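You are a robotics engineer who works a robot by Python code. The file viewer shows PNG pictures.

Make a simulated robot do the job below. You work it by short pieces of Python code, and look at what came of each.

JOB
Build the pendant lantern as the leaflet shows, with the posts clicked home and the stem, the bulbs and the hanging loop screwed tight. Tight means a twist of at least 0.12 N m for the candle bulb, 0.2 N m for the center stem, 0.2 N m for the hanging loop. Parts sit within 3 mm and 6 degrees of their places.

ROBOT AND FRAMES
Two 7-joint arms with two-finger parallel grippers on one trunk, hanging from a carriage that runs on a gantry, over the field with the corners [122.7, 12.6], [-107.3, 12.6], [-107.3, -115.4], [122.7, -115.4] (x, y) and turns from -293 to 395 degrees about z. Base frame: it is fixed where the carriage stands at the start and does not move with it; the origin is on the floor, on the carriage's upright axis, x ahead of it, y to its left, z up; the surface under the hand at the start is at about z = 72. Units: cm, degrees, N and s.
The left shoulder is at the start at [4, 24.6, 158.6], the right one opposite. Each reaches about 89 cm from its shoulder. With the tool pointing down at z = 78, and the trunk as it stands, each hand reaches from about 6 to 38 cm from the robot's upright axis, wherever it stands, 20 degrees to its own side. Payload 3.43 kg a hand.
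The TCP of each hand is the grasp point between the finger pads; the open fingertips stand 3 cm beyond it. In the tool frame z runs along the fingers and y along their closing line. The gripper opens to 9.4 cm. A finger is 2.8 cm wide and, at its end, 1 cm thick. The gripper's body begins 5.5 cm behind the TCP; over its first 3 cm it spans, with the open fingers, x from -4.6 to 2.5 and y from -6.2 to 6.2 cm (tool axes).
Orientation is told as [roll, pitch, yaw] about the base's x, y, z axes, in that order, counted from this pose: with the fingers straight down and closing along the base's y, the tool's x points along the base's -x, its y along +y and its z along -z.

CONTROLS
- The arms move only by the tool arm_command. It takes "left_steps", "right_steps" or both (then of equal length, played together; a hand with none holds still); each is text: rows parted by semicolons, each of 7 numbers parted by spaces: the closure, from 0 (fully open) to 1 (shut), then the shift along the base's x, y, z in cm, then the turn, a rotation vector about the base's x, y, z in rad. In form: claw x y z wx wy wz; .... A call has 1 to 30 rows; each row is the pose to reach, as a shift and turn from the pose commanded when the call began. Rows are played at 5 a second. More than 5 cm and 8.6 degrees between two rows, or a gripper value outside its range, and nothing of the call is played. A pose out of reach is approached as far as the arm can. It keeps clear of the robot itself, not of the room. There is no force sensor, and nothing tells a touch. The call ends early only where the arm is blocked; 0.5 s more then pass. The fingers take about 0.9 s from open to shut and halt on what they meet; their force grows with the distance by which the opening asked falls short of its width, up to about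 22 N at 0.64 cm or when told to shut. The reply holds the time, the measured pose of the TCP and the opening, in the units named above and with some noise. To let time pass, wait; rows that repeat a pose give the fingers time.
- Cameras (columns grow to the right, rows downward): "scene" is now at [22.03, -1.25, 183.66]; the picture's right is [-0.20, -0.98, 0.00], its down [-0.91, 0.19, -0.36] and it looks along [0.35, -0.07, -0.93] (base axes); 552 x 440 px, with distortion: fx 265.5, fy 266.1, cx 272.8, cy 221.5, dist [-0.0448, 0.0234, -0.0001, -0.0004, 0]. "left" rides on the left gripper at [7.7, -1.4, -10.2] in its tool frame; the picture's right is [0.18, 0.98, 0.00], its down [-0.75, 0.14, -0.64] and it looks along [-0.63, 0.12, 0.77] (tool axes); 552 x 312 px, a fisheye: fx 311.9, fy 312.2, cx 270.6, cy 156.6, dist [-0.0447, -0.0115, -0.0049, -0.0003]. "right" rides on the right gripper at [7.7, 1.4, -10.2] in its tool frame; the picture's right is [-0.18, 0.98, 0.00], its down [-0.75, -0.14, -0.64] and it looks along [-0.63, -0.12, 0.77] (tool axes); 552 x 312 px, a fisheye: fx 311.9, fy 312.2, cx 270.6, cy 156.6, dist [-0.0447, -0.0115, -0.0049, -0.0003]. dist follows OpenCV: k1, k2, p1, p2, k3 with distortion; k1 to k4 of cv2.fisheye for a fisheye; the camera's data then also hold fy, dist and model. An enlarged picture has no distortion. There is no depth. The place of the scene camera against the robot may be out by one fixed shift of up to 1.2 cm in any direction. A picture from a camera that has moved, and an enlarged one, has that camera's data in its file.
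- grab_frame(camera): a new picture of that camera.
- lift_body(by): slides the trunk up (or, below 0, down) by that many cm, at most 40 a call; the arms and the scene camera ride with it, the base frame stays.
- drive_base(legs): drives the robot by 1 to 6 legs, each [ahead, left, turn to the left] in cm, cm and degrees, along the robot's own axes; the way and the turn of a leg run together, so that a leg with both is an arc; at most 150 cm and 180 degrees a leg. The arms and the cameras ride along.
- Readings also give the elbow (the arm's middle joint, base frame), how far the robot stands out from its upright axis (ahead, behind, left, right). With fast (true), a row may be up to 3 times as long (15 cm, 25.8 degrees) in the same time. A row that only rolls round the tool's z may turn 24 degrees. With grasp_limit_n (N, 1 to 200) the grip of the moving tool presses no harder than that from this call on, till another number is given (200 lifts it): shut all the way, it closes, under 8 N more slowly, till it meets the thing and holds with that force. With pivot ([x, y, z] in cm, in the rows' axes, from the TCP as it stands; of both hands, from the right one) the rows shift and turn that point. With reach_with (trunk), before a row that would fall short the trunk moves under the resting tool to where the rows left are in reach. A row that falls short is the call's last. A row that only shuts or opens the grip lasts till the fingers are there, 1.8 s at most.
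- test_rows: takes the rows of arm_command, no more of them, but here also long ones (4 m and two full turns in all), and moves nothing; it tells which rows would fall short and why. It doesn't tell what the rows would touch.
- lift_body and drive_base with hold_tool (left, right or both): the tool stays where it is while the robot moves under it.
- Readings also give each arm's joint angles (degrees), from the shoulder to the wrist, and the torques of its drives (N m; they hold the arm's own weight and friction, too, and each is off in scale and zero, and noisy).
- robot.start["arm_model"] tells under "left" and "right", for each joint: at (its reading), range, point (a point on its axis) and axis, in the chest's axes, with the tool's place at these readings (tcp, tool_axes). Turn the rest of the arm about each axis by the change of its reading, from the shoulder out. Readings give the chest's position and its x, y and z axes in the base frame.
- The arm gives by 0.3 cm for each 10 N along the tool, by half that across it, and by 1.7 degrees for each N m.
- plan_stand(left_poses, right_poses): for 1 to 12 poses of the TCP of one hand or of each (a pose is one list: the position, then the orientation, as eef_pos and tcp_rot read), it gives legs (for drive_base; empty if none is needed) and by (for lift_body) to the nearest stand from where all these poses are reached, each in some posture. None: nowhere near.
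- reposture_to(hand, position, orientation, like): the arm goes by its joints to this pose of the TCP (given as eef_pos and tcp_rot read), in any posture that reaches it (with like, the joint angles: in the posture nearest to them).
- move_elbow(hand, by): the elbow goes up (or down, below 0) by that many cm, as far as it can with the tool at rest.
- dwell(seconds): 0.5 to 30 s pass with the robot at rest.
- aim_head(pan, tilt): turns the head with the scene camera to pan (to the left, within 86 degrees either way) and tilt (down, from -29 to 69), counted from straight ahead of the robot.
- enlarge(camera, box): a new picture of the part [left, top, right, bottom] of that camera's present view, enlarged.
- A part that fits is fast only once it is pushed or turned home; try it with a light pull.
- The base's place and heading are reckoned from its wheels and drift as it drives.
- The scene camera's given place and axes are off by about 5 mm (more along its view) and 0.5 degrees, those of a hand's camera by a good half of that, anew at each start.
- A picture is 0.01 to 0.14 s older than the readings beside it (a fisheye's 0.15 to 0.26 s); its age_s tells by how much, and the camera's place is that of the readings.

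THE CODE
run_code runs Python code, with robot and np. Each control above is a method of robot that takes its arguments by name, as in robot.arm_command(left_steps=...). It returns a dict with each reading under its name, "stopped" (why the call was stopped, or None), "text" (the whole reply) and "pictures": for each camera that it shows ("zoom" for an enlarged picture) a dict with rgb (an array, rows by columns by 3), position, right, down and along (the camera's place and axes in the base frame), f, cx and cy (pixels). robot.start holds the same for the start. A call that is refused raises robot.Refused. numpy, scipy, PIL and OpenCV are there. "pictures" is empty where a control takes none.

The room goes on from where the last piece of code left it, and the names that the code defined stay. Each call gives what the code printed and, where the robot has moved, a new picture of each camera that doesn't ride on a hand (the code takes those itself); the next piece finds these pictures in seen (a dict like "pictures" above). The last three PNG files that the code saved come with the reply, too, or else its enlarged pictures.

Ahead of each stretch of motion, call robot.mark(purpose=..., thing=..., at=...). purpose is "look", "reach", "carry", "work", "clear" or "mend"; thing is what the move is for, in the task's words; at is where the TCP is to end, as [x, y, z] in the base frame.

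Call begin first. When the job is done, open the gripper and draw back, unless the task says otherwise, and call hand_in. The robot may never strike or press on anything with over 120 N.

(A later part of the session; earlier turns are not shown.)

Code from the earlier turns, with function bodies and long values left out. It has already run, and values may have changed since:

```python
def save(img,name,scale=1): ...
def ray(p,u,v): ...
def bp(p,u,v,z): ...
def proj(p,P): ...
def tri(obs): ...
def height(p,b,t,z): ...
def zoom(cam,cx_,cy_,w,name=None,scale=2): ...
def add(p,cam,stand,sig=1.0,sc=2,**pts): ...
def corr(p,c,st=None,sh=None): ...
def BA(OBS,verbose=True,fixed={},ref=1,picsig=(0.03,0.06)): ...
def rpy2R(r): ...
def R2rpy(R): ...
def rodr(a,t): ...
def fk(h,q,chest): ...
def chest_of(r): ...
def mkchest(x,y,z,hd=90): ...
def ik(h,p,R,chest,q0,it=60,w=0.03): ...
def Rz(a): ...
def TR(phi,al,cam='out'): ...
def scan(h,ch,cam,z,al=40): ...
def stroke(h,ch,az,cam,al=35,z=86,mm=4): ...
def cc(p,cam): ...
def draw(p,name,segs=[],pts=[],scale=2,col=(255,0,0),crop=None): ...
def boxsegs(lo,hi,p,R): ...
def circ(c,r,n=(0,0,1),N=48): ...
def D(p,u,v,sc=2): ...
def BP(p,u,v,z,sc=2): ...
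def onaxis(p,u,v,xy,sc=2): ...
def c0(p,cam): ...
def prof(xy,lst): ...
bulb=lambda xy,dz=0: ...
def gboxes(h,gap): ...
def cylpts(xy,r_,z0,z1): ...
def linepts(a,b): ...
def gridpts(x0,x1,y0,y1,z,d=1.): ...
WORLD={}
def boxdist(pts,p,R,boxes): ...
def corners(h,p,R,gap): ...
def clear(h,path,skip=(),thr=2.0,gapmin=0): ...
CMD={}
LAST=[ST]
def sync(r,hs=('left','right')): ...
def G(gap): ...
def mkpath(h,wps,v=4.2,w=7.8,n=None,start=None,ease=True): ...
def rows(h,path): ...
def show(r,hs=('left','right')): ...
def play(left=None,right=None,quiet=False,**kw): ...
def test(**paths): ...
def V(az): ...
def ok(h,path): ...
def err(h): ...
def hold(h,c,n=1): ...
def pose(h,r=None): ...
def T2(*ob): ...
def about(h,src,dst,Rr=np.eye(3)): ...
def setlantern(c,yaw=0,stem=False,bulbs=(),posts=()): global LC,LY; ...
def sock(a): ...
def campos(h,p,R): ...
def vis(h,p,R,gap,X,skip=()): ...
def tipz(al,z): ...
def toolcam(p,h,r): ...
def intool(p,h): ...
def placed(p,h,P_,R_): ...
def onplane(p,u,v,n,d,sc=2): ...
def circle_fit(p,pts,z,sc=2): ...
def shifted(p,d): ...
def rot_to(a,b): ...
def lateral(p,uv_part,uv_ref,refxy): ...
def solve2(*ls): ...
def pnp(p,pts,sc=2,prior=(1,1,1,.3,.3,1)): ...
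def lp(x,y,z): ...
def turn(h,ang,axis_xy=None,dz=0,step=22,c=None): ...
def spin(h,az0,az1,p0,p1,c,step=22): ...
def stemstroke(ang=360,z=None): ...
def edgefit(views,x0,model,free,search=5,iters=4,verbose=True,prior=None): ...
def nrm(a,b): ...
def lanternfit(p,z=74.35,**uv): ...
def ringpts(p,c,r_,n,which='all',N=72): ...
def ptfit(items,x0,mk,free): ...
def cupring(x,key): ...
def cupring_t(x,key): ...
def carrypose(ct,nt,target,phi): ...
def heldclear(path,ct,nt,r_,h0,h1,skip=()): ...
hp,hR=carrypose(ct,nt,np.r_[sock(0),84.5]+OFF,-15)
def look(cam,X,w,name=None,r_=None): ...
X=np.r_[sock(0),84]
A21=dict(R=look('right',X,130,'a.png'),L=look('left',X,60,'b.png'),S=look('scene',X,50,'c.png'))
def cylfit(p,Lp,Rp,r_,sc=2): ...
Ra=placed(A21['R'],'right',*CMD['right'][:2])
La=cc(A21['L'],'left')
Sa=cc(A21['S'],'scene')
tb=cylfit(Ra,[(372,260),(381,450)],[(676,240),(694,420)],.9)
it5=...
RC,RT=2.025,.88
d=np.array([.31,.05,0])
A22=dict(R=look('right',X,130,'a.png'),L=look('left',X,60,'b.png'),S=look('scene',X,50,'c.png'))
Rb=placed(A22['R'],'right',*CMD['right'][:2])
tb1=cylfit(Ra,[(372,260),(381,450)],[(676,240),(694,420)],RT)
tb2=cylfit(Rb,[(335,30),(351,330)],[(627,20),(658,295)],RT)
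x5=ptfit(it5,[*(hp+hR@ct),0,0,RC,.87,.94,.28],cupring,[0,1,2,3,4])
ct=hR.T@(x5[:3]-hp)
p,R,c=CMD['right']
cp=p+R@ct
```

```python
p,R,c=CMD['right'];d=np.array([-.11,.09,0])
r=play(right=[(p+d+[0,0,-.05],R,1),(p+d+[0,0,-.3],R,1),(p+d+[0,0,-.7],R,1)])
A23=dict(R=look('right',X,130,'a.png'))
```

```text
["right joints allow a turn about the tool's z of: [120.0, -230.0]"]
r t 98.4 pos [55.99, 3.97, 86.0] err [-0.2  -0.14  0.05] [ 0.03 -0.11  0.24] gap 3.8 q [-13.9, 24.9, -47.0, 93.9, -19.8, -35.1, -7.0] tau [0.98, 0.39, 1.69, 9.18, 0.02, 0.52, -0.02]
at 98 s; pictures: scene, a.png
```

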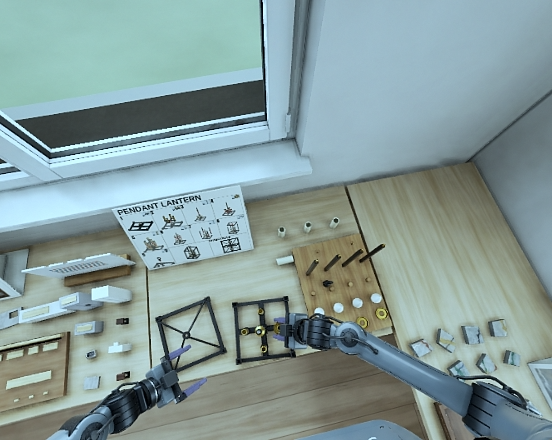

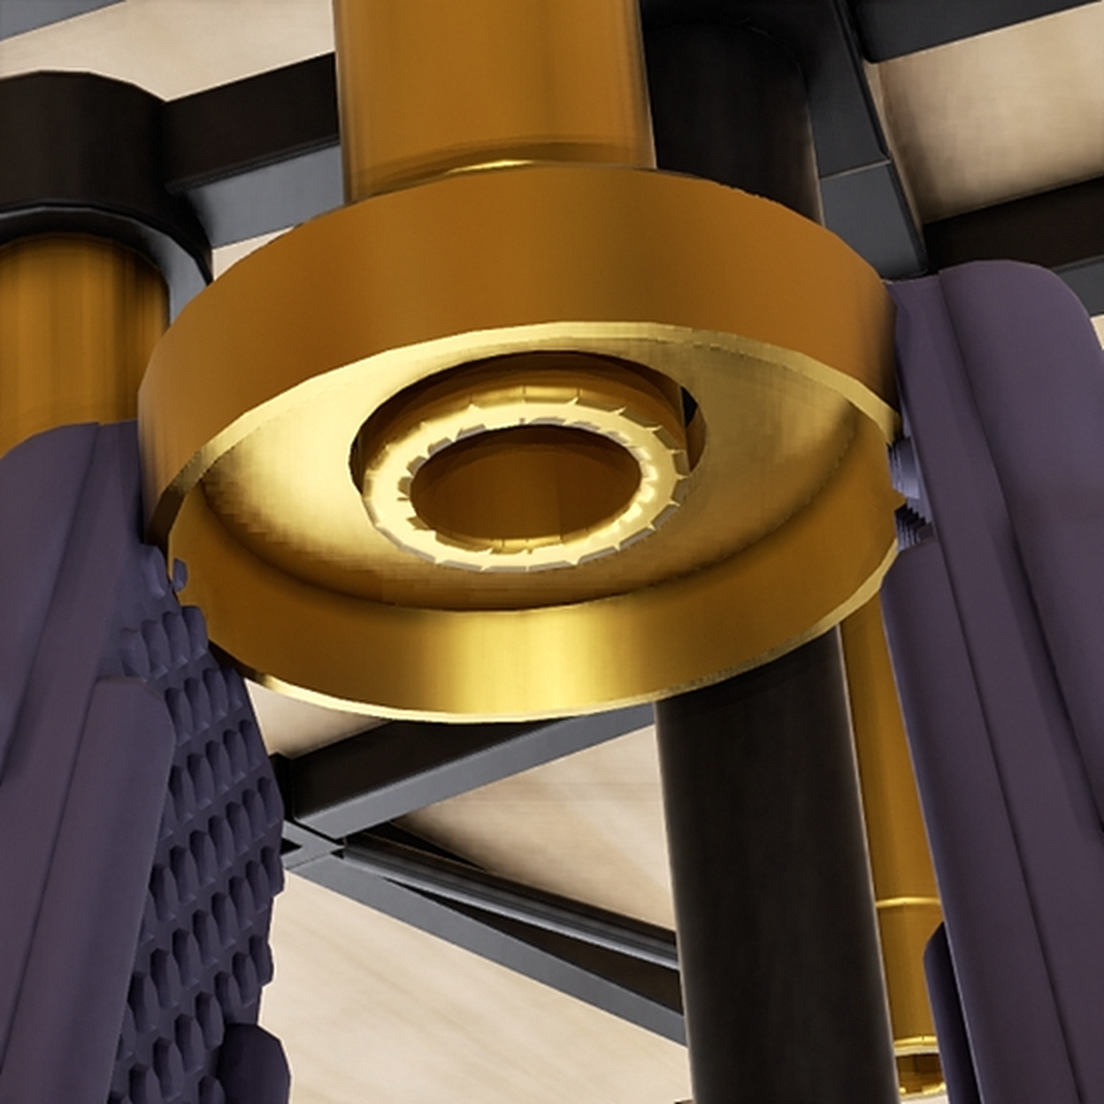

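```python
p,R,c=CMD['right']
pr=mkpath('right',[(p+[0,0,-6.1],R,1)],v=1.6)
print(clear('right',pr,gapmin=3.8,thr=1.5))
r=play(right=pr)
A24=dict(L=look('left',np.r_[sock(0),78],80,'b.png'),R=zoom('right',280,110,160,'a.png'))
```

```text
{'tE': (0.72, 't1', 0), 'arms': (0.34, 't1', 4)}
["right joints allow a turn about the tool's z of: [120.0, -230.0]"]
r t 99.8 pos [56.04, 4.14, 80.12] err [-0.15  0.03  0.27] [0.08 0.09 0.34] gap 3.8 q [-10.3, 20.2, -48.7, 78.8, -17.3, -26.4, -11.3] tau [1.01, 0.22, 1.55, 6.92, 0.03, 0.37, -0.04]
at 100 s; pictures: scene, b.png, a.png
```

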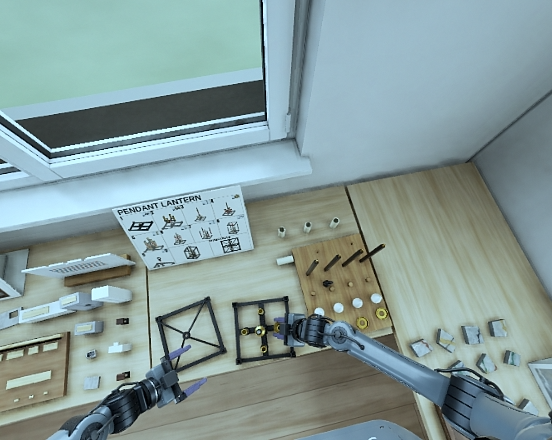

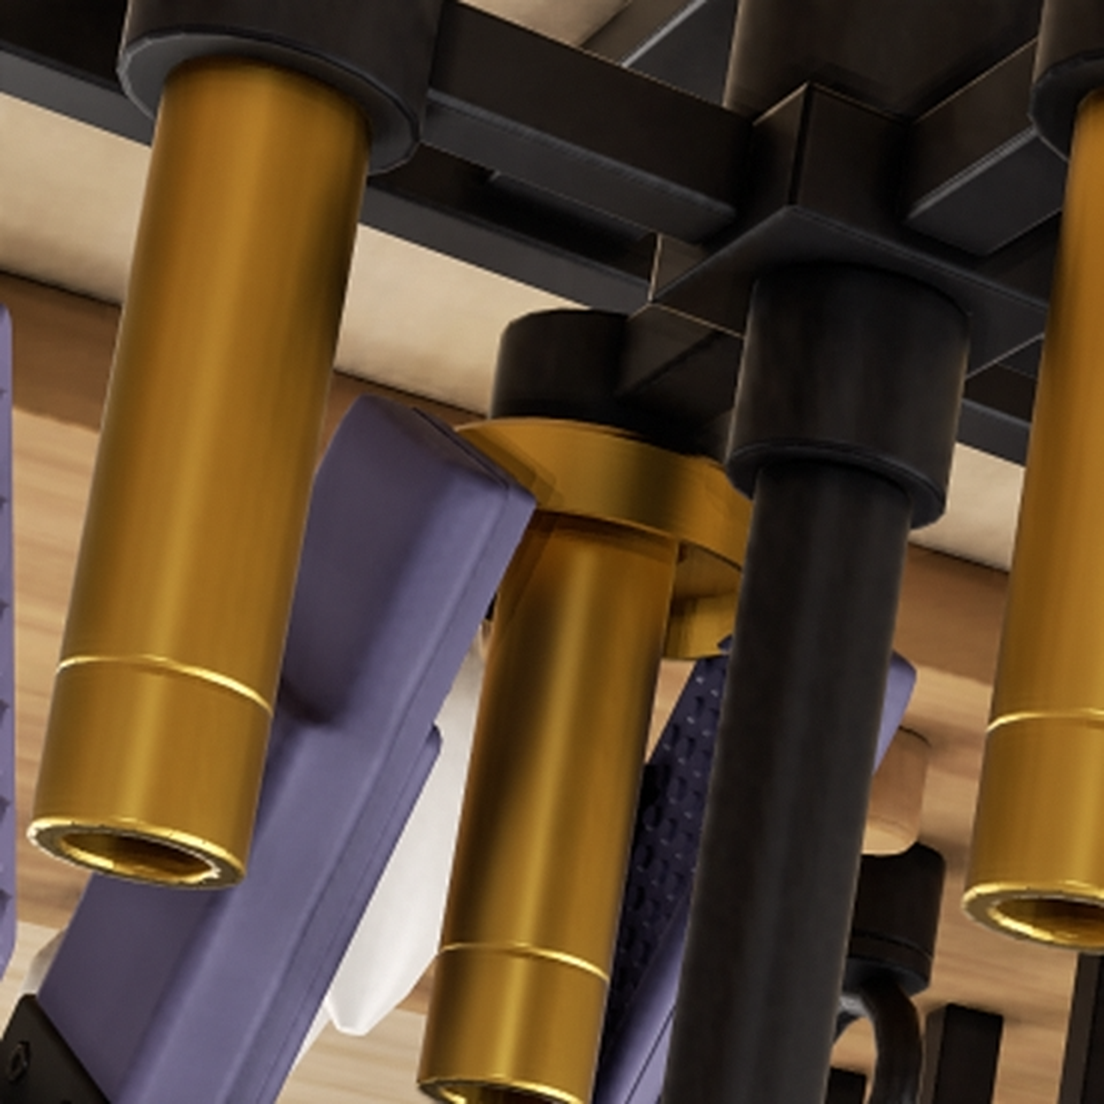

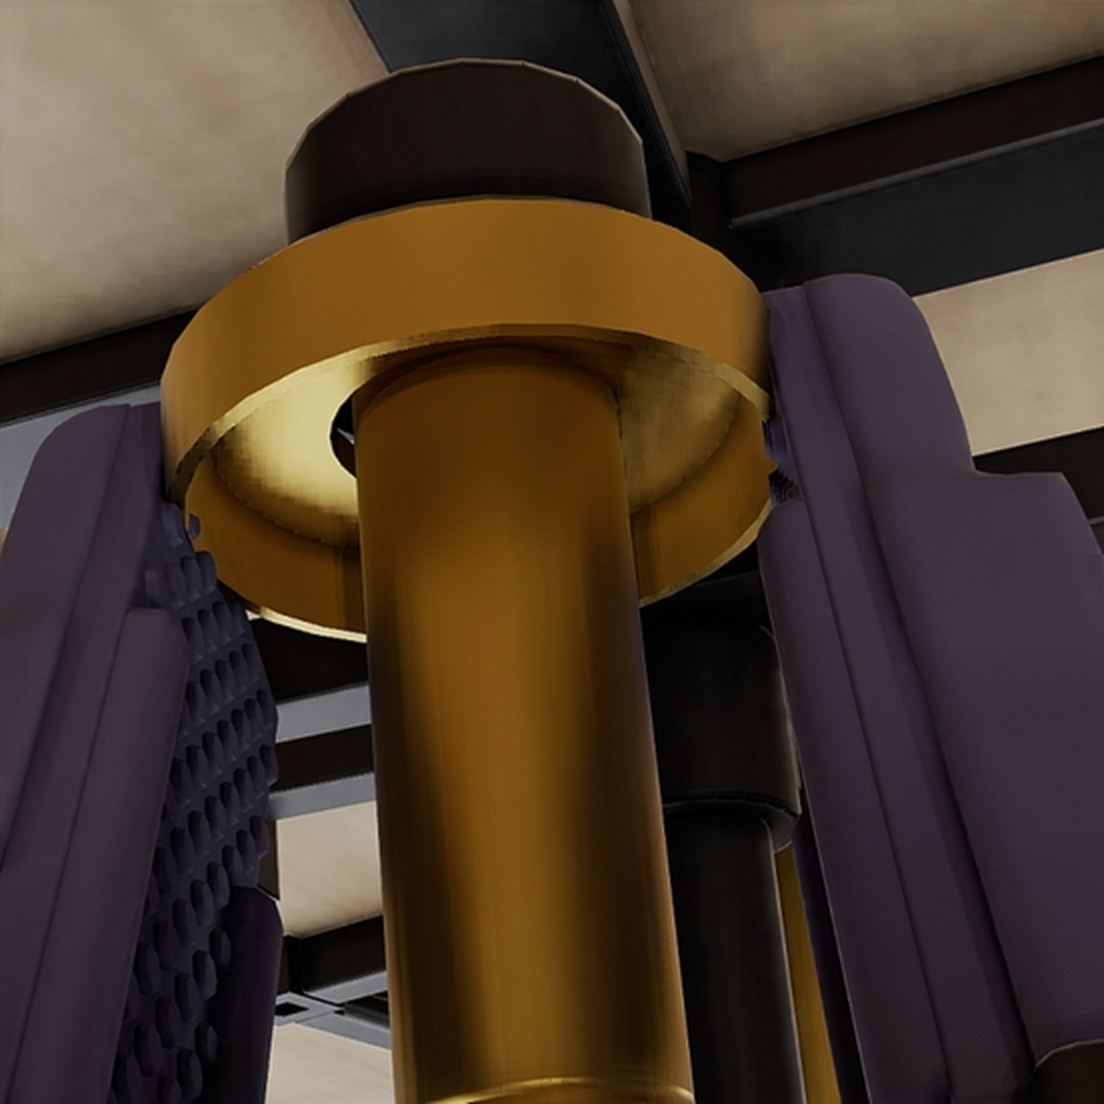

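```python
def release(h,gap,dz=0.1):
    p,R,c=CMD[h];return play(**{h:[(p+[0,0,dz],R,G(gap))]},quiet=True)
WORLD['cupE']=cylpts(sock(0),2.03,77,77.9)
ZB=73.95;ctf=np.array([1.25,0,3.23])
def cupgrasp(xy,phi=-90,al=32,z=ZB):
    R=TR(phi,al);return np.r_[xy,z]-R@ctf,R
robot.mark(purpose='clear',thing='candle cup',at=[61,2,87])
release('right',5.4,.2)
p,R,c=CMD['right'];g,Rg=cupgrasp(np.array([76.73,-3.57])+[.3,.1],-80)
pr=mkpath('right',[(p-5*R[:,2]+[0,0,.5],R,c),([65,-2,87],TR(-40,32),c),([74,-7,84],TR(-72,32),G(5.6)),(g-4*Rg[:,2],Rg,G(5.6))])
print(len(pr),clear('right',pr),ok('right',pr))
robot.mark(purpose='reach',thing='candle cup',at=list(g))
r=play(right=pr)
B1=dict(R=zoom('right',280,85,160,'a.png'),L=look('left',np.r_[sock(0),78],80,'b.png'))
```

```text
["right joints allow a turn about the tool's z of: [120.0, -230.0]"]
11 {'tE': (1.48, 't1', 0), 'cupE': (0.99, 't1', 0)} every row is in reach
["right joints allow a turn about the tool's z of: [160.0, -250.0]"]
r t 103.6 pos [77.31, -6.14, 80.67] err [-0.2   0.06 -0.07] [0.18 0.12 0.35] gap 5.58 q [-44.1, 25.2, -29.0, 87.8, 17.6, -8.2, 18.7] tau [-5.24, 2.79, 0.77, 6.01, 0.29, 0.45, -0.04]
at 104 s; pictures: scene, a.png, b.png
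```

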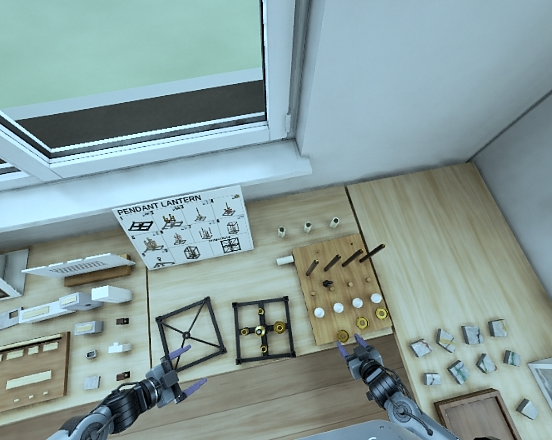

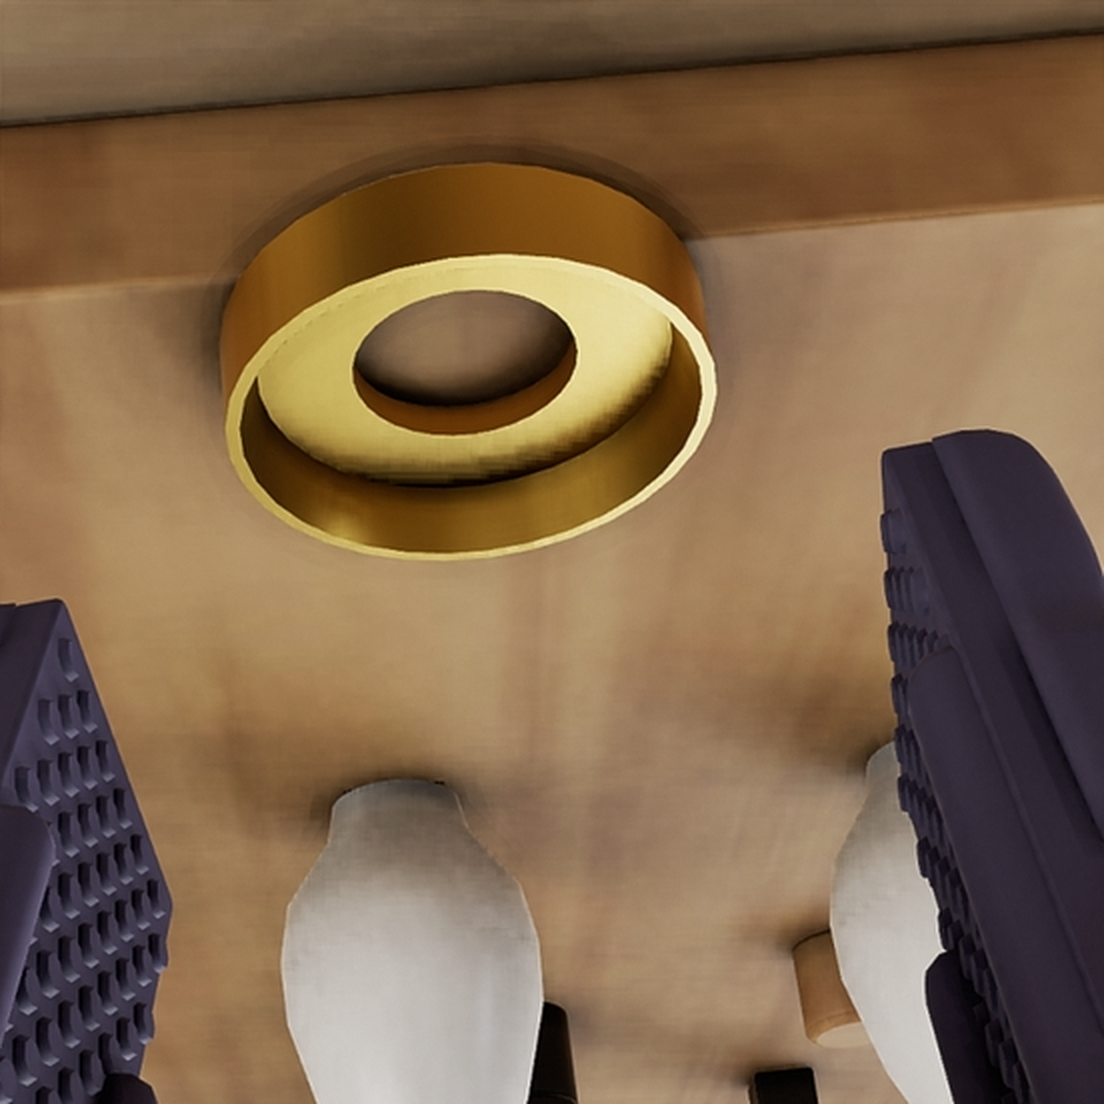

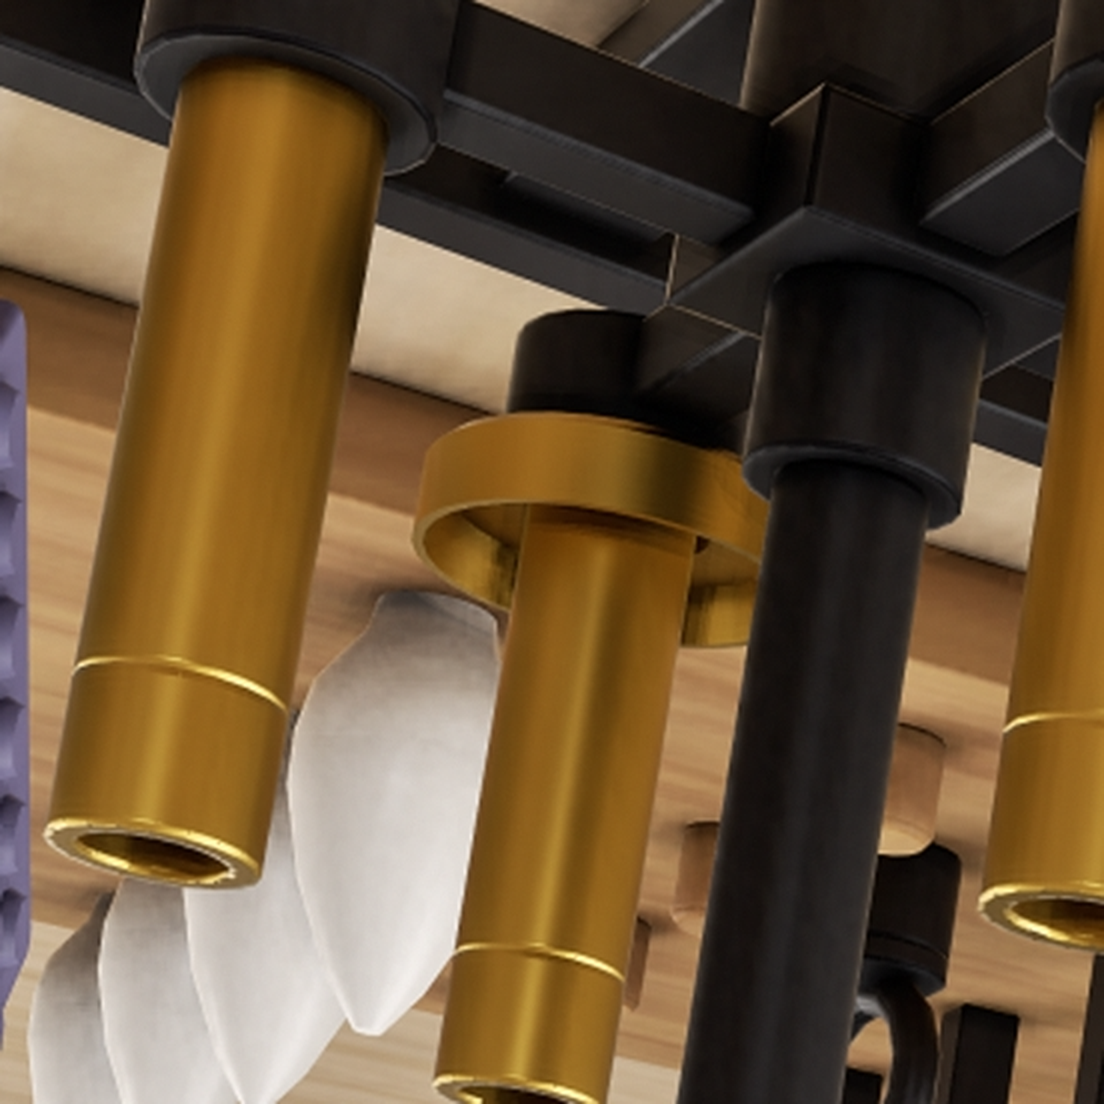

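```python
CUP=[RC,.87,.94,.28]
def cupmodel(p):
    def m(x,k):
        out=[]
        for key,wh in(('rim','far'),('base','near'),('hole','all')):
            c,r_,n=cupring(x,key);out.append(ringpts(p,c,r_,n,wh))
        return out
    return m
Ra=placed(B1['R'],'right',*CMD['right'][:2])
it=[(Ra,'rim',[(226,425),(280,525),(360,553),(440,561),(540,548),(640,502),(717,395),(680,312),(600,267),(510,254),(400,268),(290,323)]),(Ra,'base',[(240,278),(300,216),(400,172),(480,162),(580,178),(660,217)]),
 (Ra,'hole',[(353,370),(400,305),(480,289),(550,308),(577,352),(520,422),(450,436),(390,423)])]
x=ptfit(it,[77,-3.5,74,0,0]+CUP,cupring,[0,1,2]);x2=ptfit(it,x,cupring,[0,1,2,3,4])
x3=edgefit([Ra],x,cupmodel(Ra),[0,1,2],search=2)
```

```text
[77.05, -3.69, 74.34, 0.0, 0.0, 2.02, 0.87, 0.94, 0.28] [ 0.1  2.3 -0.  -0.3 -0.1 -0.8  0.8  0.2  1.1  1.   0.8 -0.5 -1.  -0.5 -0.3 -0.7 -2.3 -0.3 -0.   2.   0.7  0.7  0.3  0.4  0.2  0.2]
[77.05, -3.67, 74.33, -0.36, -0.22, 2.02, 0.87, 0.94, 0.28] [ 0.4  1.9 -0.4 -0.6 -0.1 -0.5  1.2 -0.1  0.5  0.5  0.7 -0.2 -0.7 -0.3 -0.2 -0.8 -2.4 -0.2 -0.1  2.1  0.7  0.7  0.7  0.5 -0.  -0.2]
fit [77.047, -3.625, 74.289, 0.0, 0.0, 2.025, 0.87, 0.94, 0.28] med 0.26 n 137
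at 104 s; pictures: none, as the robot has not moved
```

```python
ZB=74.3;WORLD['board']=np.r_[gridpts(67.2,95.5,-4.5,31,ZB,1.0),gridpts(67.2,67.2,-4.5,31,73.3,.7)]
def grab_cup(xy,phi,z=ZB):
    g,Rg=cupgrasp(xy,phi,z=z)
    pr=mkpath('right',[(g-1.2*Rg[:,2],Rg,G(5.2)),(g,Rg,G(5.0))],v=2);pr+=[(g,Rg,1.)]
    return play(right=pr)
def cup_in_hand(x0=None,name='a.png'):
    z=zoom('right',280,100,160);Rt=intool(z,'right');x0=np.array(x0 if x0 is not None else [1.25,.08,3.23,32,0]+CUP)
    def m(x,k): return [ringpts(Rt,*cupring_t(x,key),wh) for key,wh in(('base','near'),('hole','all'),('hole0','far'))]
    x=edgefit([Rt],x0,m,[0,1,2,3,4],search=9,iters=6,prior=[.3,.1,.3,1,1]);draw(Rt,name,[circ(*cupring_t(x,k)) for k in('rim','base','hole','hole0')]);return x
r=grab_cup([77.03,-3.65],-80)
xt=cup_in_hand()
```

```text
["right joints allow a turn about the tool's z of: [150.0, -260.0]"]
r t 105.7 pos [76.84, -4.5, 77.61] err [-0.3  -0.21 -0.09] [ 0.06 -0.33  0.19] gap 0.0 q [-38.5, 22.0, -29.6, 80.2, 16.3, -6.7, 18.4] tau [-4.34, 1.84, 0.53, 5.75, 0.33, 0.52, -0.06]
fit [1.598, 0.16, 2.143, 30.713, -0.156, 2.025, 0.87, 0.94, 0.28] med 0.72 n 41
at 106 s; pictures: scene, a.png
```

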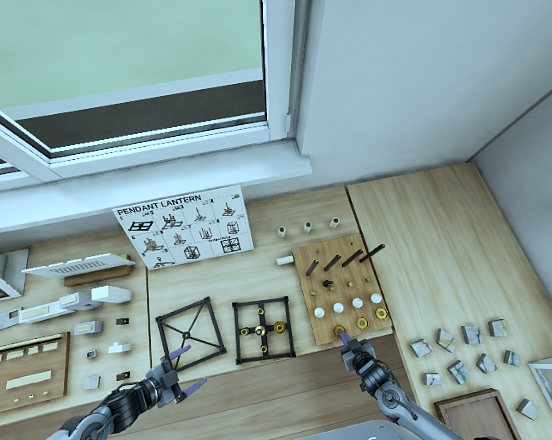

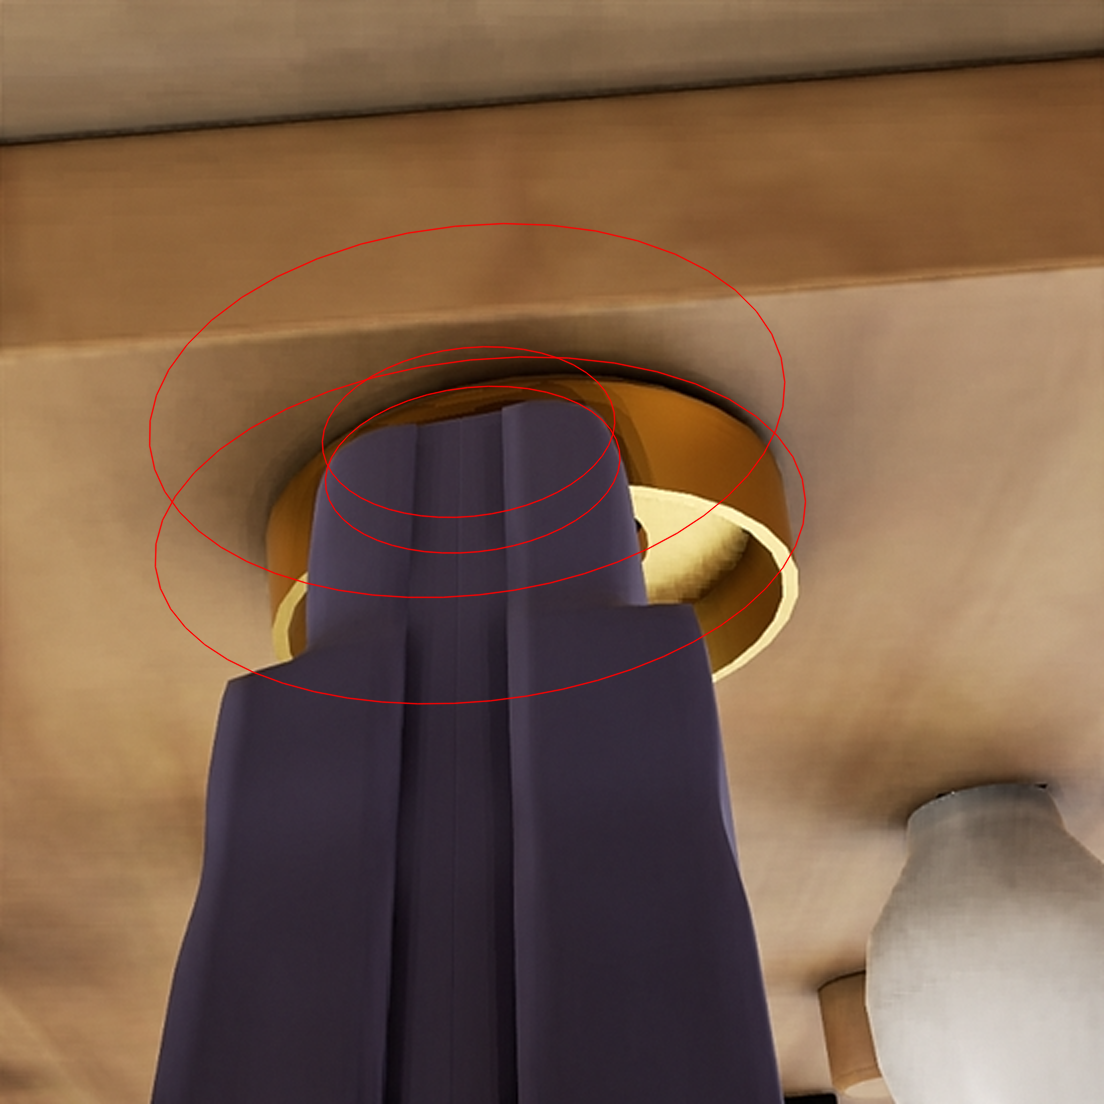

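```python
robot.mark(purpose='mend',thing='candle cup (grip again)',at=[77,-2,77.3])
p,R,c=CMD['right'];r=play(right=[(p,R,G(5.4))])
B2=dict(R=zoom('right',280,100,160,'a.png'),S=look('scene',[77,-1.5,74.5],50,'b.png'))
```

```text
["right joints allow a turn about the tool's z of: [150.0, -260.0]"]
r t 107.1 pos [76.83, -4.5, 77.6] err [-0.31 -0.21 -0.1 ] [ 0.06 -0.33  0.19] gap 5.43 q [-38.5, 22.0, -29.6, 80.2, 16.3, -6.7, 18.4] tau [-4.58, 2.07, 1.04, 5.6, 0.35, 0.52, -0.09]
at 107 s; pictures: scene, a.png, b.png
```

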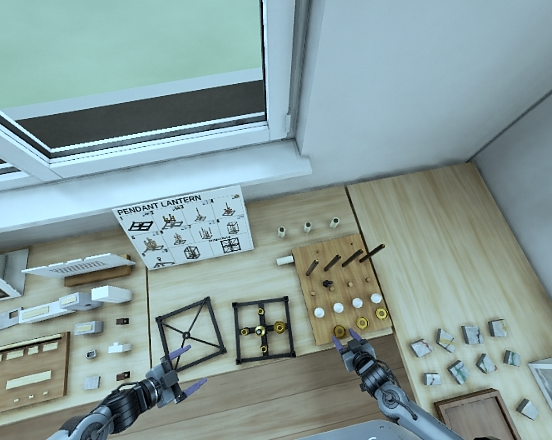

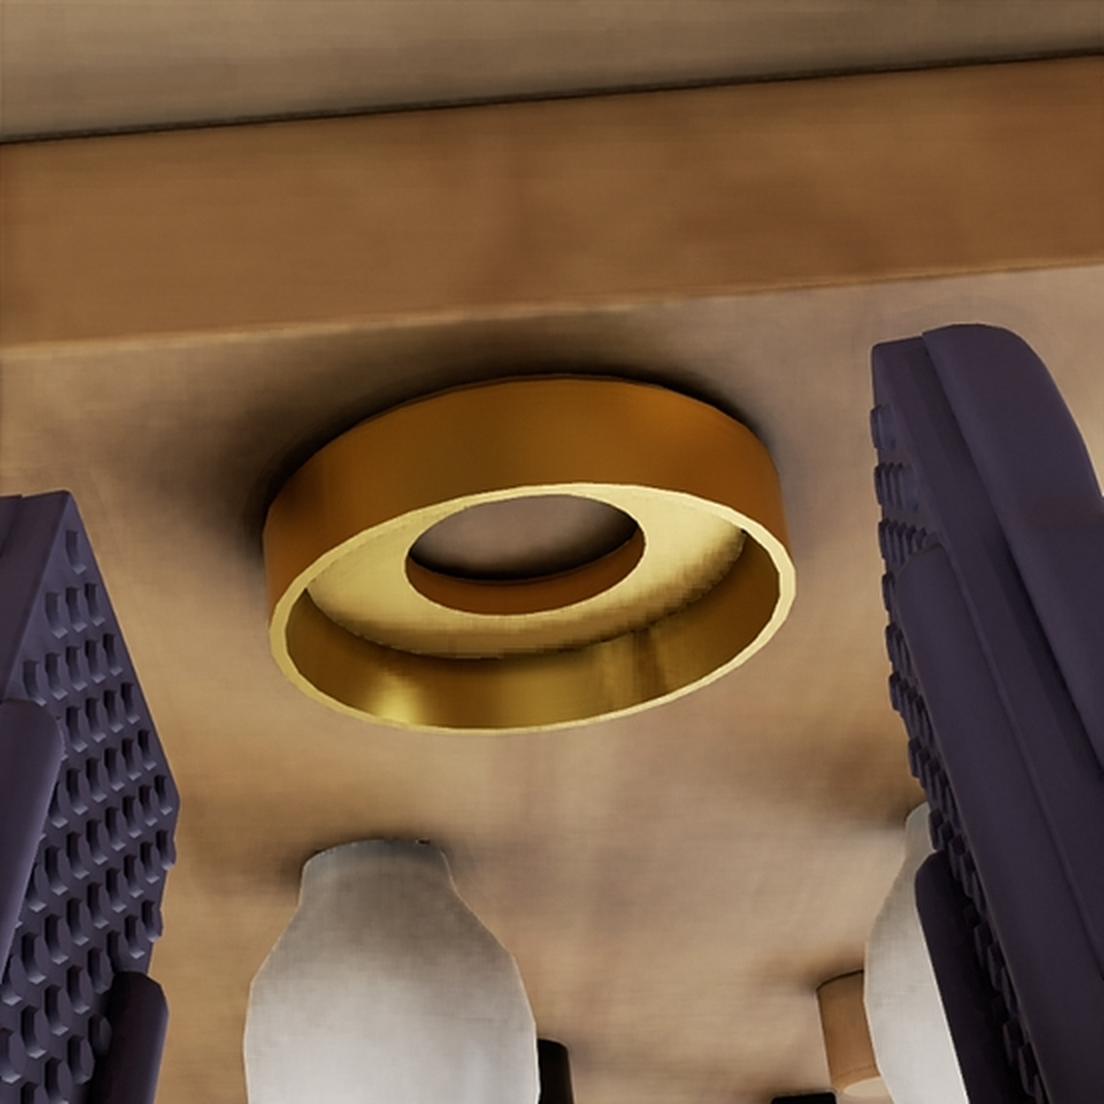

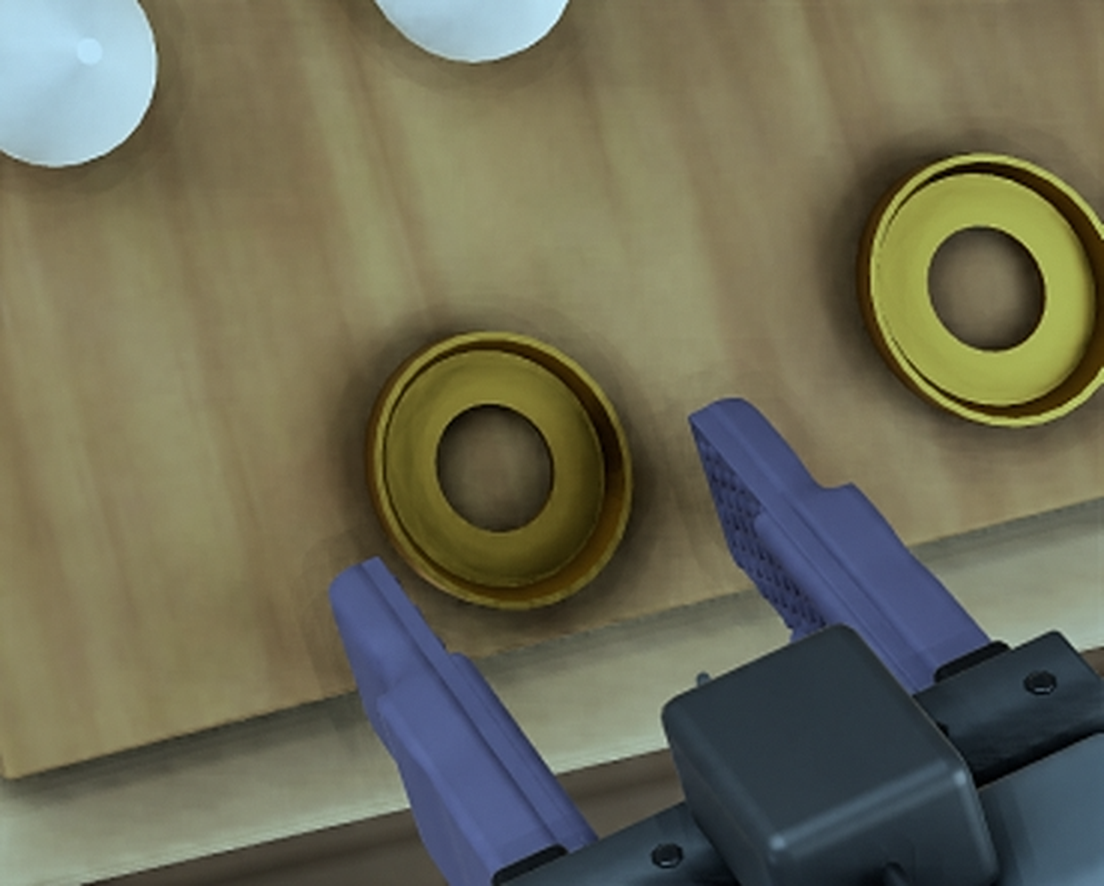

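```python
p,R,c=CMD['right'];Ra=placed(B2['R'],'right',p,R);Sa=cc(B2['S'],'scene');Rt=intool(B2['R'],'right')
it=[(Ra,'rim',[(270,632),(310,698),(400,729),(490,735),(600,722),(720,676),(796,582),(760,524),(680,492),(570,483),(450,497),(330,553)]),(Ra,'base',[(285,481),(350,429),(450,389),(550,375),(650,385),(740,421)]),
 (Ra,'hole',[(406,562),(450,514),(550,494),(620,508),(644,540),(590,596),(500,615),(440,603)])]
fc=[p+R@np.array([-1.33,s*2.72,3]) for s in(-1,1)];print(fc)
fs=[BP(Sa,*uv,fc[0][2]) for uv in((690,413),(380,558))];print(fs,np.linalg.norm(fs[0]-fs[1]));dS=np.mean(fc,0)-np.mean(fs,0);print('scene offset',dS)
Sb=shifted(Sa,dS)
xs=edgefit([Sb],np.r_[BP(Sb,497,469,74.1),0,0,2.07,.89,.96,.29],lambda x,k:[ringpts(Sb,*cupring(x,'rim'),'far'),ringpts(Sb,*cupring(x,'base'),'near'),ringpts(Sb,*cupring(x,'hole'),'all')],[0,1,5,7],search=3)
for rc in(2.025,2.07,2.1):
    k=rc/2.025;x=ptfit(it,[77,-2,74,0,0,rc,.87*k,.94*k,.28*k],cupring,[0,1,2]);print(R.T@(x[:3]-p))
```

```text
[array([79.35, -1.14, 75.86]), array([73.99, -2.09, 75.86])]
[array([79.13, -1.48, 75.86]), array([73.6 , -2.52, 75.86])] 5.629721223515552
scene offset [0.31 0.39 0.  ]
fit [76.421, -1.344, 74.1, 0.0, 0.0, 2.078, 0.89, 0.974, 0.29] med 0.17 n 118
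[76.49, -1.74, 74.1, 0.0, 0.0, 2.02, 0.87, 0.94, 0.28] [ 0.7  0.5 -0.  -0.1  0.4  0.1  0.9  0.4  0.2  0.3  2.  -0.2 -0.3 -0.7 -0.  -0.1 -1.5 -0.9 -0.2  0.4 -0.4  0.2  0.1 -0.5  0.1 -0.7]
[-0.32  0.2   4.45]
[76.46, -1.43, 73.92, 0.0, 0.0, 2.07, 0.89, 0.96, 0.29] [ 0.7  0.5 -0.  -0.1  0.4  0.1  0.9  0.4  0.2  0.3  2.  -0.2 -0.3 -0.7 -0.  -0.1 -1.5 -0.9 -0.2  0.4 -0.4  0.2  0.1 -0.5  0.1 -0.7]
[-0.49  0.18  4.77]
[76.44, -1.22, 73.8, 0.0, 0.0, 2.1, 0.9, 0.97, 0.29] [ 0.7  0.5 -0.  -0.1  0.4  0.1  0.9  0.4  0.2  0.3  2.  -0.2 -0.3 -0.7 -0.  -0.1 -1.5 -0.9 -0.2  0.4 -0.4  0.2  0.1 -0.5  0.1 -0.7]
[-0.6   0.16  4.98]
at 107 s; pictures: none, as the robot has not moved
```

```python
RC,RT=2.08,.9;CUP=[RC,.89,.97,.29];ZB=73.88;ctf=np.array([1.22,.08,3.13])
WORLD['board']=np.r_[gridpts(67.2,95.5,-4.5,31,ZB,1.0),gridpts(67.2,67.2,-4.5,31,73.1,.7)]
g,Rg=cupgrasp([76.45,-1.36],-80,z=ZB)
r=play(right=[(g+[0,-.8,.3],Rg,G(5.2)),(g+[0,0,.15],Rg,G(5.2)),(g,Rg,G(5.2))])
B3=dict(R=zoom('right',280,100,160,'a.png'));Rt=intool(B3['R'],'right')
x0=np.array([*ctf,32,0]+CUP)
x=edgefit([Rt],x0,lambda x,k:[ringpts(Rt,*cupring_t(x,key),wh) for key,wh in(('base','near'),('hole','all'),('hole0','far'),('rim','far'))],[0,1,2],search=9,iters=6)
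draw(Rt,'a.png',[circ(*cupring_t(x,k)) for k in('rim','base','hole','hole0')]);
```

```text
["right joints allow a turn about the tool's z of: [140.0, -260.0]"]
r t 108.3 pos [76.42, -2.14, 77.29] err [-0.22 -0.18  0.11] [ 0.06 -0.33  0.19] gap 5.21 q [-35.7, 21.1, -29.4, 79.0, 15.0, -8.3, 18.3] tau [-3.54, 1.54, 0.92, 5.85, 0.29, 0.47, -0.06]
fit [1.23, 0.2, 3.2, 32.0, 0.0, 2.08, 0.89, 0.97, 0.29] med 0.39 n 173
at 108 s; pictures: scene, a.png
```

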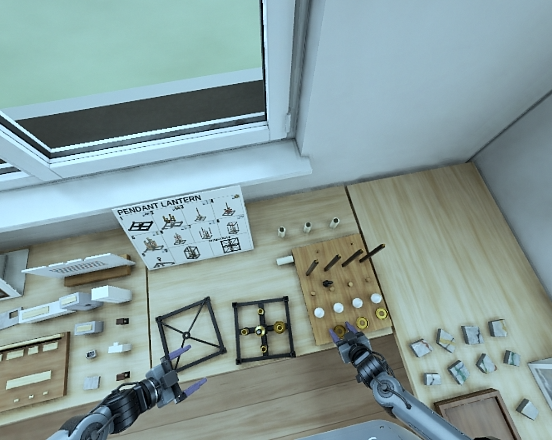

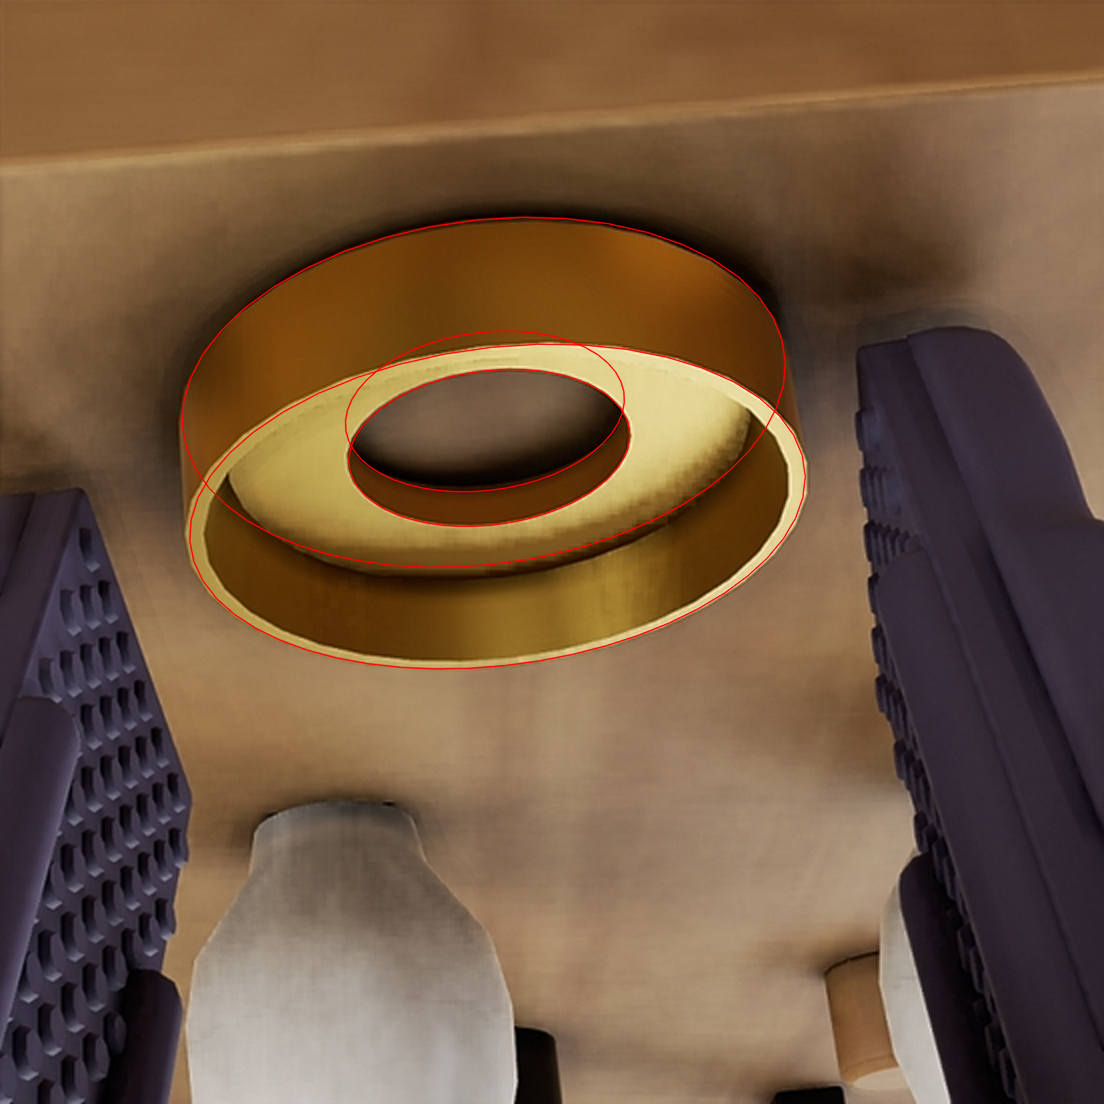

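```python
p,R,c=CMD['right'];p=p+R@np.array([0,.12,0])+[0,0.03,-.1]
r=play(right=[(p,R,c),(p,R,1)],grasp_limit_n=12)
xt=cup_in_hand(np.array([1.22,.1,3.12,32,0]+CUP))
```

```text
["right joints allow a turn about the tool's z of: [140.0, -260.0]"]
r t 109.9 pos [76.16, -2.07, 77.05] err [-0.36 -0.12 -0.03] [ 0.04 -0.25  0.14] gap 3.85 q [-35.4, 20.9, -29.5, 78.6, 14.9, -8.1, 18.4] tau [-4.05, 2.26, 0.66, 6.38, 0.28, 0.5, -0.02]
fit [1.195, 0.05, 3.039, 32.299, -0.13, 2.08, 0.89, 0.97, 0.29] med 0.45 n 140
at 110 s; pictures: scene, a.png
```

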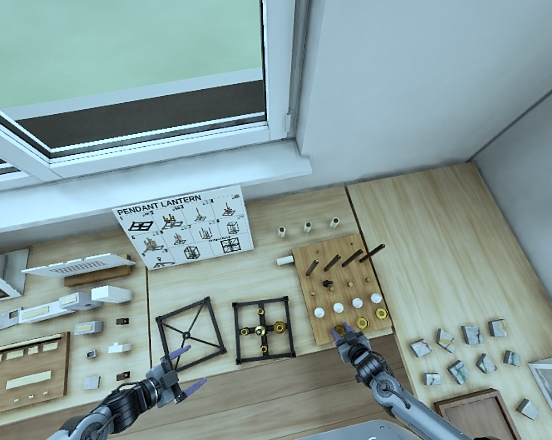

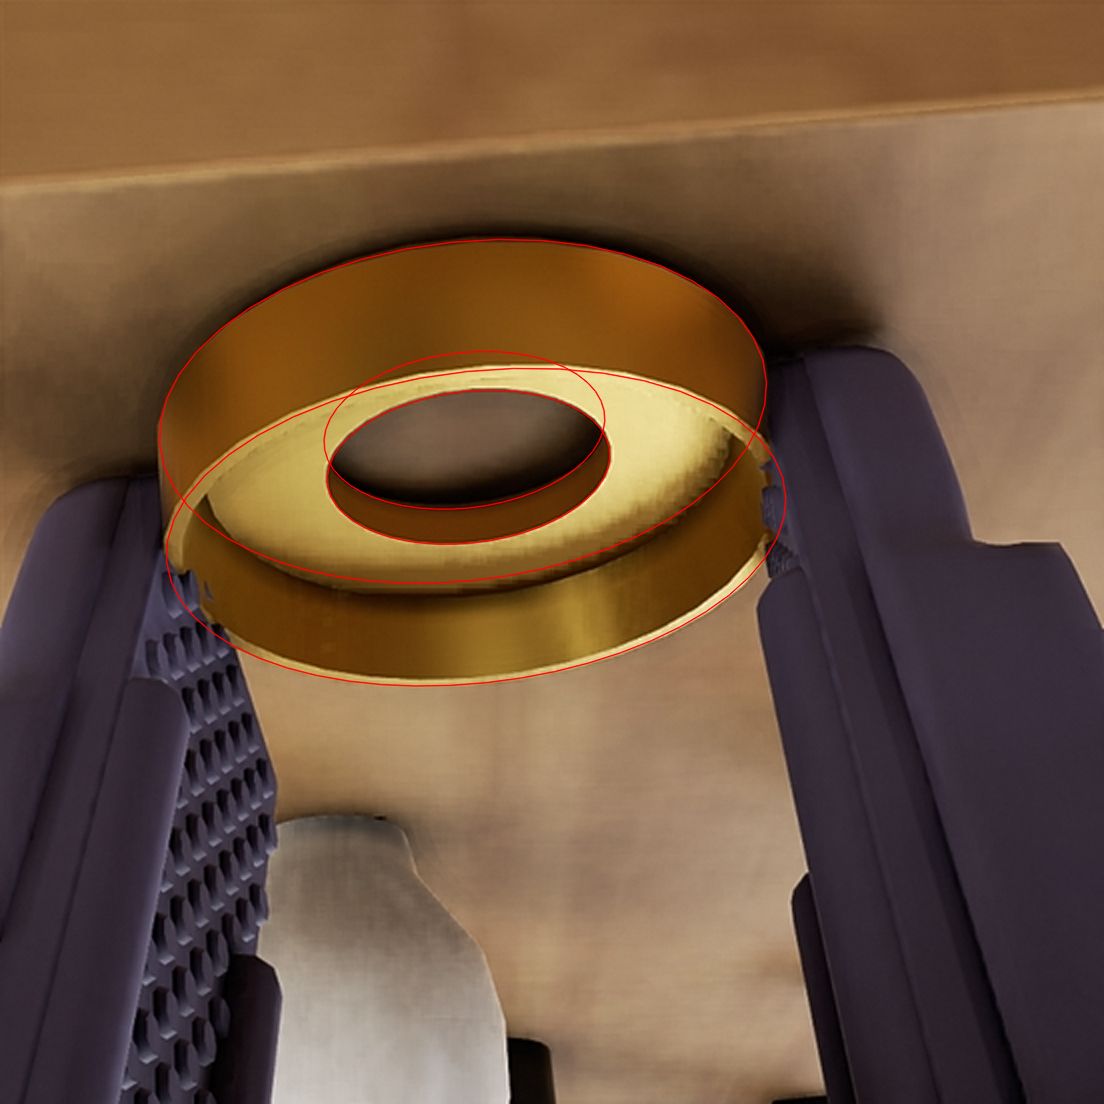

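```python
def armclear(h,path,thr=4,skip=(),q0=None,show_=False):
    q=np.array(q0 if q0 is not None else LAST[0][h+'_joint angles']);ch=chest_of(LAST[0]);out={};W_={k:v for k,v in WORLD.items() if k not in skip and v[:,2].max()>80}
    for i,(p,R,c) in enumerate(path):
        q,e,m,pts=ik(h,p,R,ch,q,it=10,w=0.004)
        _,_,pts,axs=fk(h,q,ch)
        sp=[(pts[5]+axs[5]*s,4.3) for s in(-3,0,3)]+[(pts[4]+axs[4]*s,4.6) for s in(-2.5,0,2.5)]+[(pts[3]+(pts[4]-pts[3])*u,4.5) for u in np.linspace(0,.9,8)]
        for k,v in W_.items():
            d=min(np.linalg.norm(v-o,axis=1).min()-r_ for o,r_ in sp)
            if d<thr and(k not in out or d<out[k][0]):out[k]=(round(float(d),1),i)
        if show_:print(i,q.round(),round(e,2))
    return out,q.round().tolist(),round(float(e),2)
def nt_of(x): return cupring_t(x,'base')[2]
ct=xt[:3].copy();nt=nt_of(xt);OFF=np.array([.25,.12,0])
for phi in(15,25,35):
    hp,hR=carrypose(ct,nt,np.r_[sock(90),84.2]+OFF,phi);p,R,c=CMD['right']
    pr=mkpath('right',[(p+[0,-.3,4],R,1),([69,0,87.5],TR(-45,32),1),([59,10,89],TR(phi-15,32),1),(hp,hR,1)])
    dn=mkpath('right',[(hp-[0,0,7.2],hR,1)],v=2,start=pr[-1])
    print(phi,len(pr),clear('right',pr[1:]+dn,gapmin=5.3),heldclear(pr[1:-1],ct,nt,2.1,0,.9),armclear('right',pr+dn),ok('right',pr+dn))
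```

```text
15 15 {'stem': (1.09, 'f1', 15), 'tN': (1.68, 't1', 14), 'arms': (0.76, 't1', 18), 'cupE': (1.88, 'f1', 18)} (1.11, 'tN', 12) ({'p1': (1.7, 19)}, [13.0, 10.0, -55.0, 57.0, -44.0, -23.0, -19.0], 0.0) every row is in reach
25 16 {'stem': (1.07, 't1', 15), 'tN': (1.75, 't1', 15), 'arms': (1.05, 't1', 19), 'cupE': (1.97, 'f1', 19)} (1.11, 'tN', 13) ({'p1': (-0.5, 20)}, [18.0, 8.0, -58.0, 51.0, -49.0, -21.0, -24.0], 0.0) every row is in reach
35 17 {'tN': (1.76, 'f2', 20), 'stem': (1.34, 't1', 16), 'arms': (1.36, 't1', 20)} (1.1, 'tN', 14) ({'p1': (-1.1, 21)}, [22.0, 4.0, -62.0, 43.0, -54.0, -19.0, -30.0], 0.0) every row is in reach
at 110 s; pictures: scene
```

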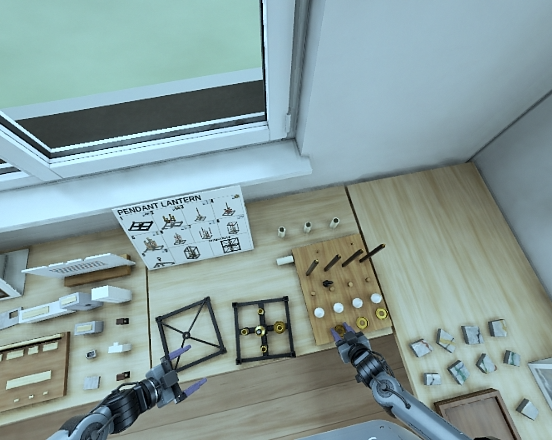

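```python
for phi in(0,5,10):
    hp,hR=carrypose(ct,nt,np.r_[sock(90),84.2]+OFF,phi);p,R,c=CMD['right']
    pr=mkpath('right',[(p+[0,-.3,4],R,1),([69,1,87.5],TR(-45,32),1),([59,11,88.8],TR(phi-8,32),1),(hp,hR,1)])
    dn=mkpath('right',[(hp-[0,0,7.2],hR,1)],v=2,start=pr[-1])
    print(phi,len(pr),clear('right',pr[1:]+dn,gapmin=5.0,thr=2.5),heldclear(pr[1:-1],ct,nt,2.1,0,.9),armclear('right',pr+dn),ok('right',pr+dn))
```

```text
0 14 {'tN': (1.43, 't1', 13), 'stem': (1.13, 'f1', 12), 'tE': (1.05, 'body', 17), 'arms': (0.38, 't1', 17), 'cupE': (2.44, 'f1', 17)} (1.06, 'tN', 11) ({}, [6.0, 13.0, -52.0, 64.0, -33.0, -25.0, -12.0], 0.0) every row is in reach
5 14 {'tN': (1.46, 't1', 17), 'stem': (1.06, 'f1', 14), 'tE': (1.53, 'body', 17), 'arms': (0.5, 't1', 17), 'cupE': (2.24, 'f1', 17)} (1.08, 'tN', 11) ({}, [8.0, 12.0, -53.0, 62.0, -37.0, -24.0, -14.0], 0.0) every row is in reach
10 15 {'stem': (1.08, 'f1', 15), 'tN': (1.49, 't1', 14), 'tE': (1.98, 'body', 18), 'arms': (0.62, 't1', 18), 'cupE': (2.09, 'f1', 18)} (1.06, 'tN', 12) ({'p1': (2.9, 18)}, [10.0, 11.0, -54.0, 60.0, -40.0, -23.0, -16.0], 0.0) every row is in reach
at 110 s; pictures: scene
```

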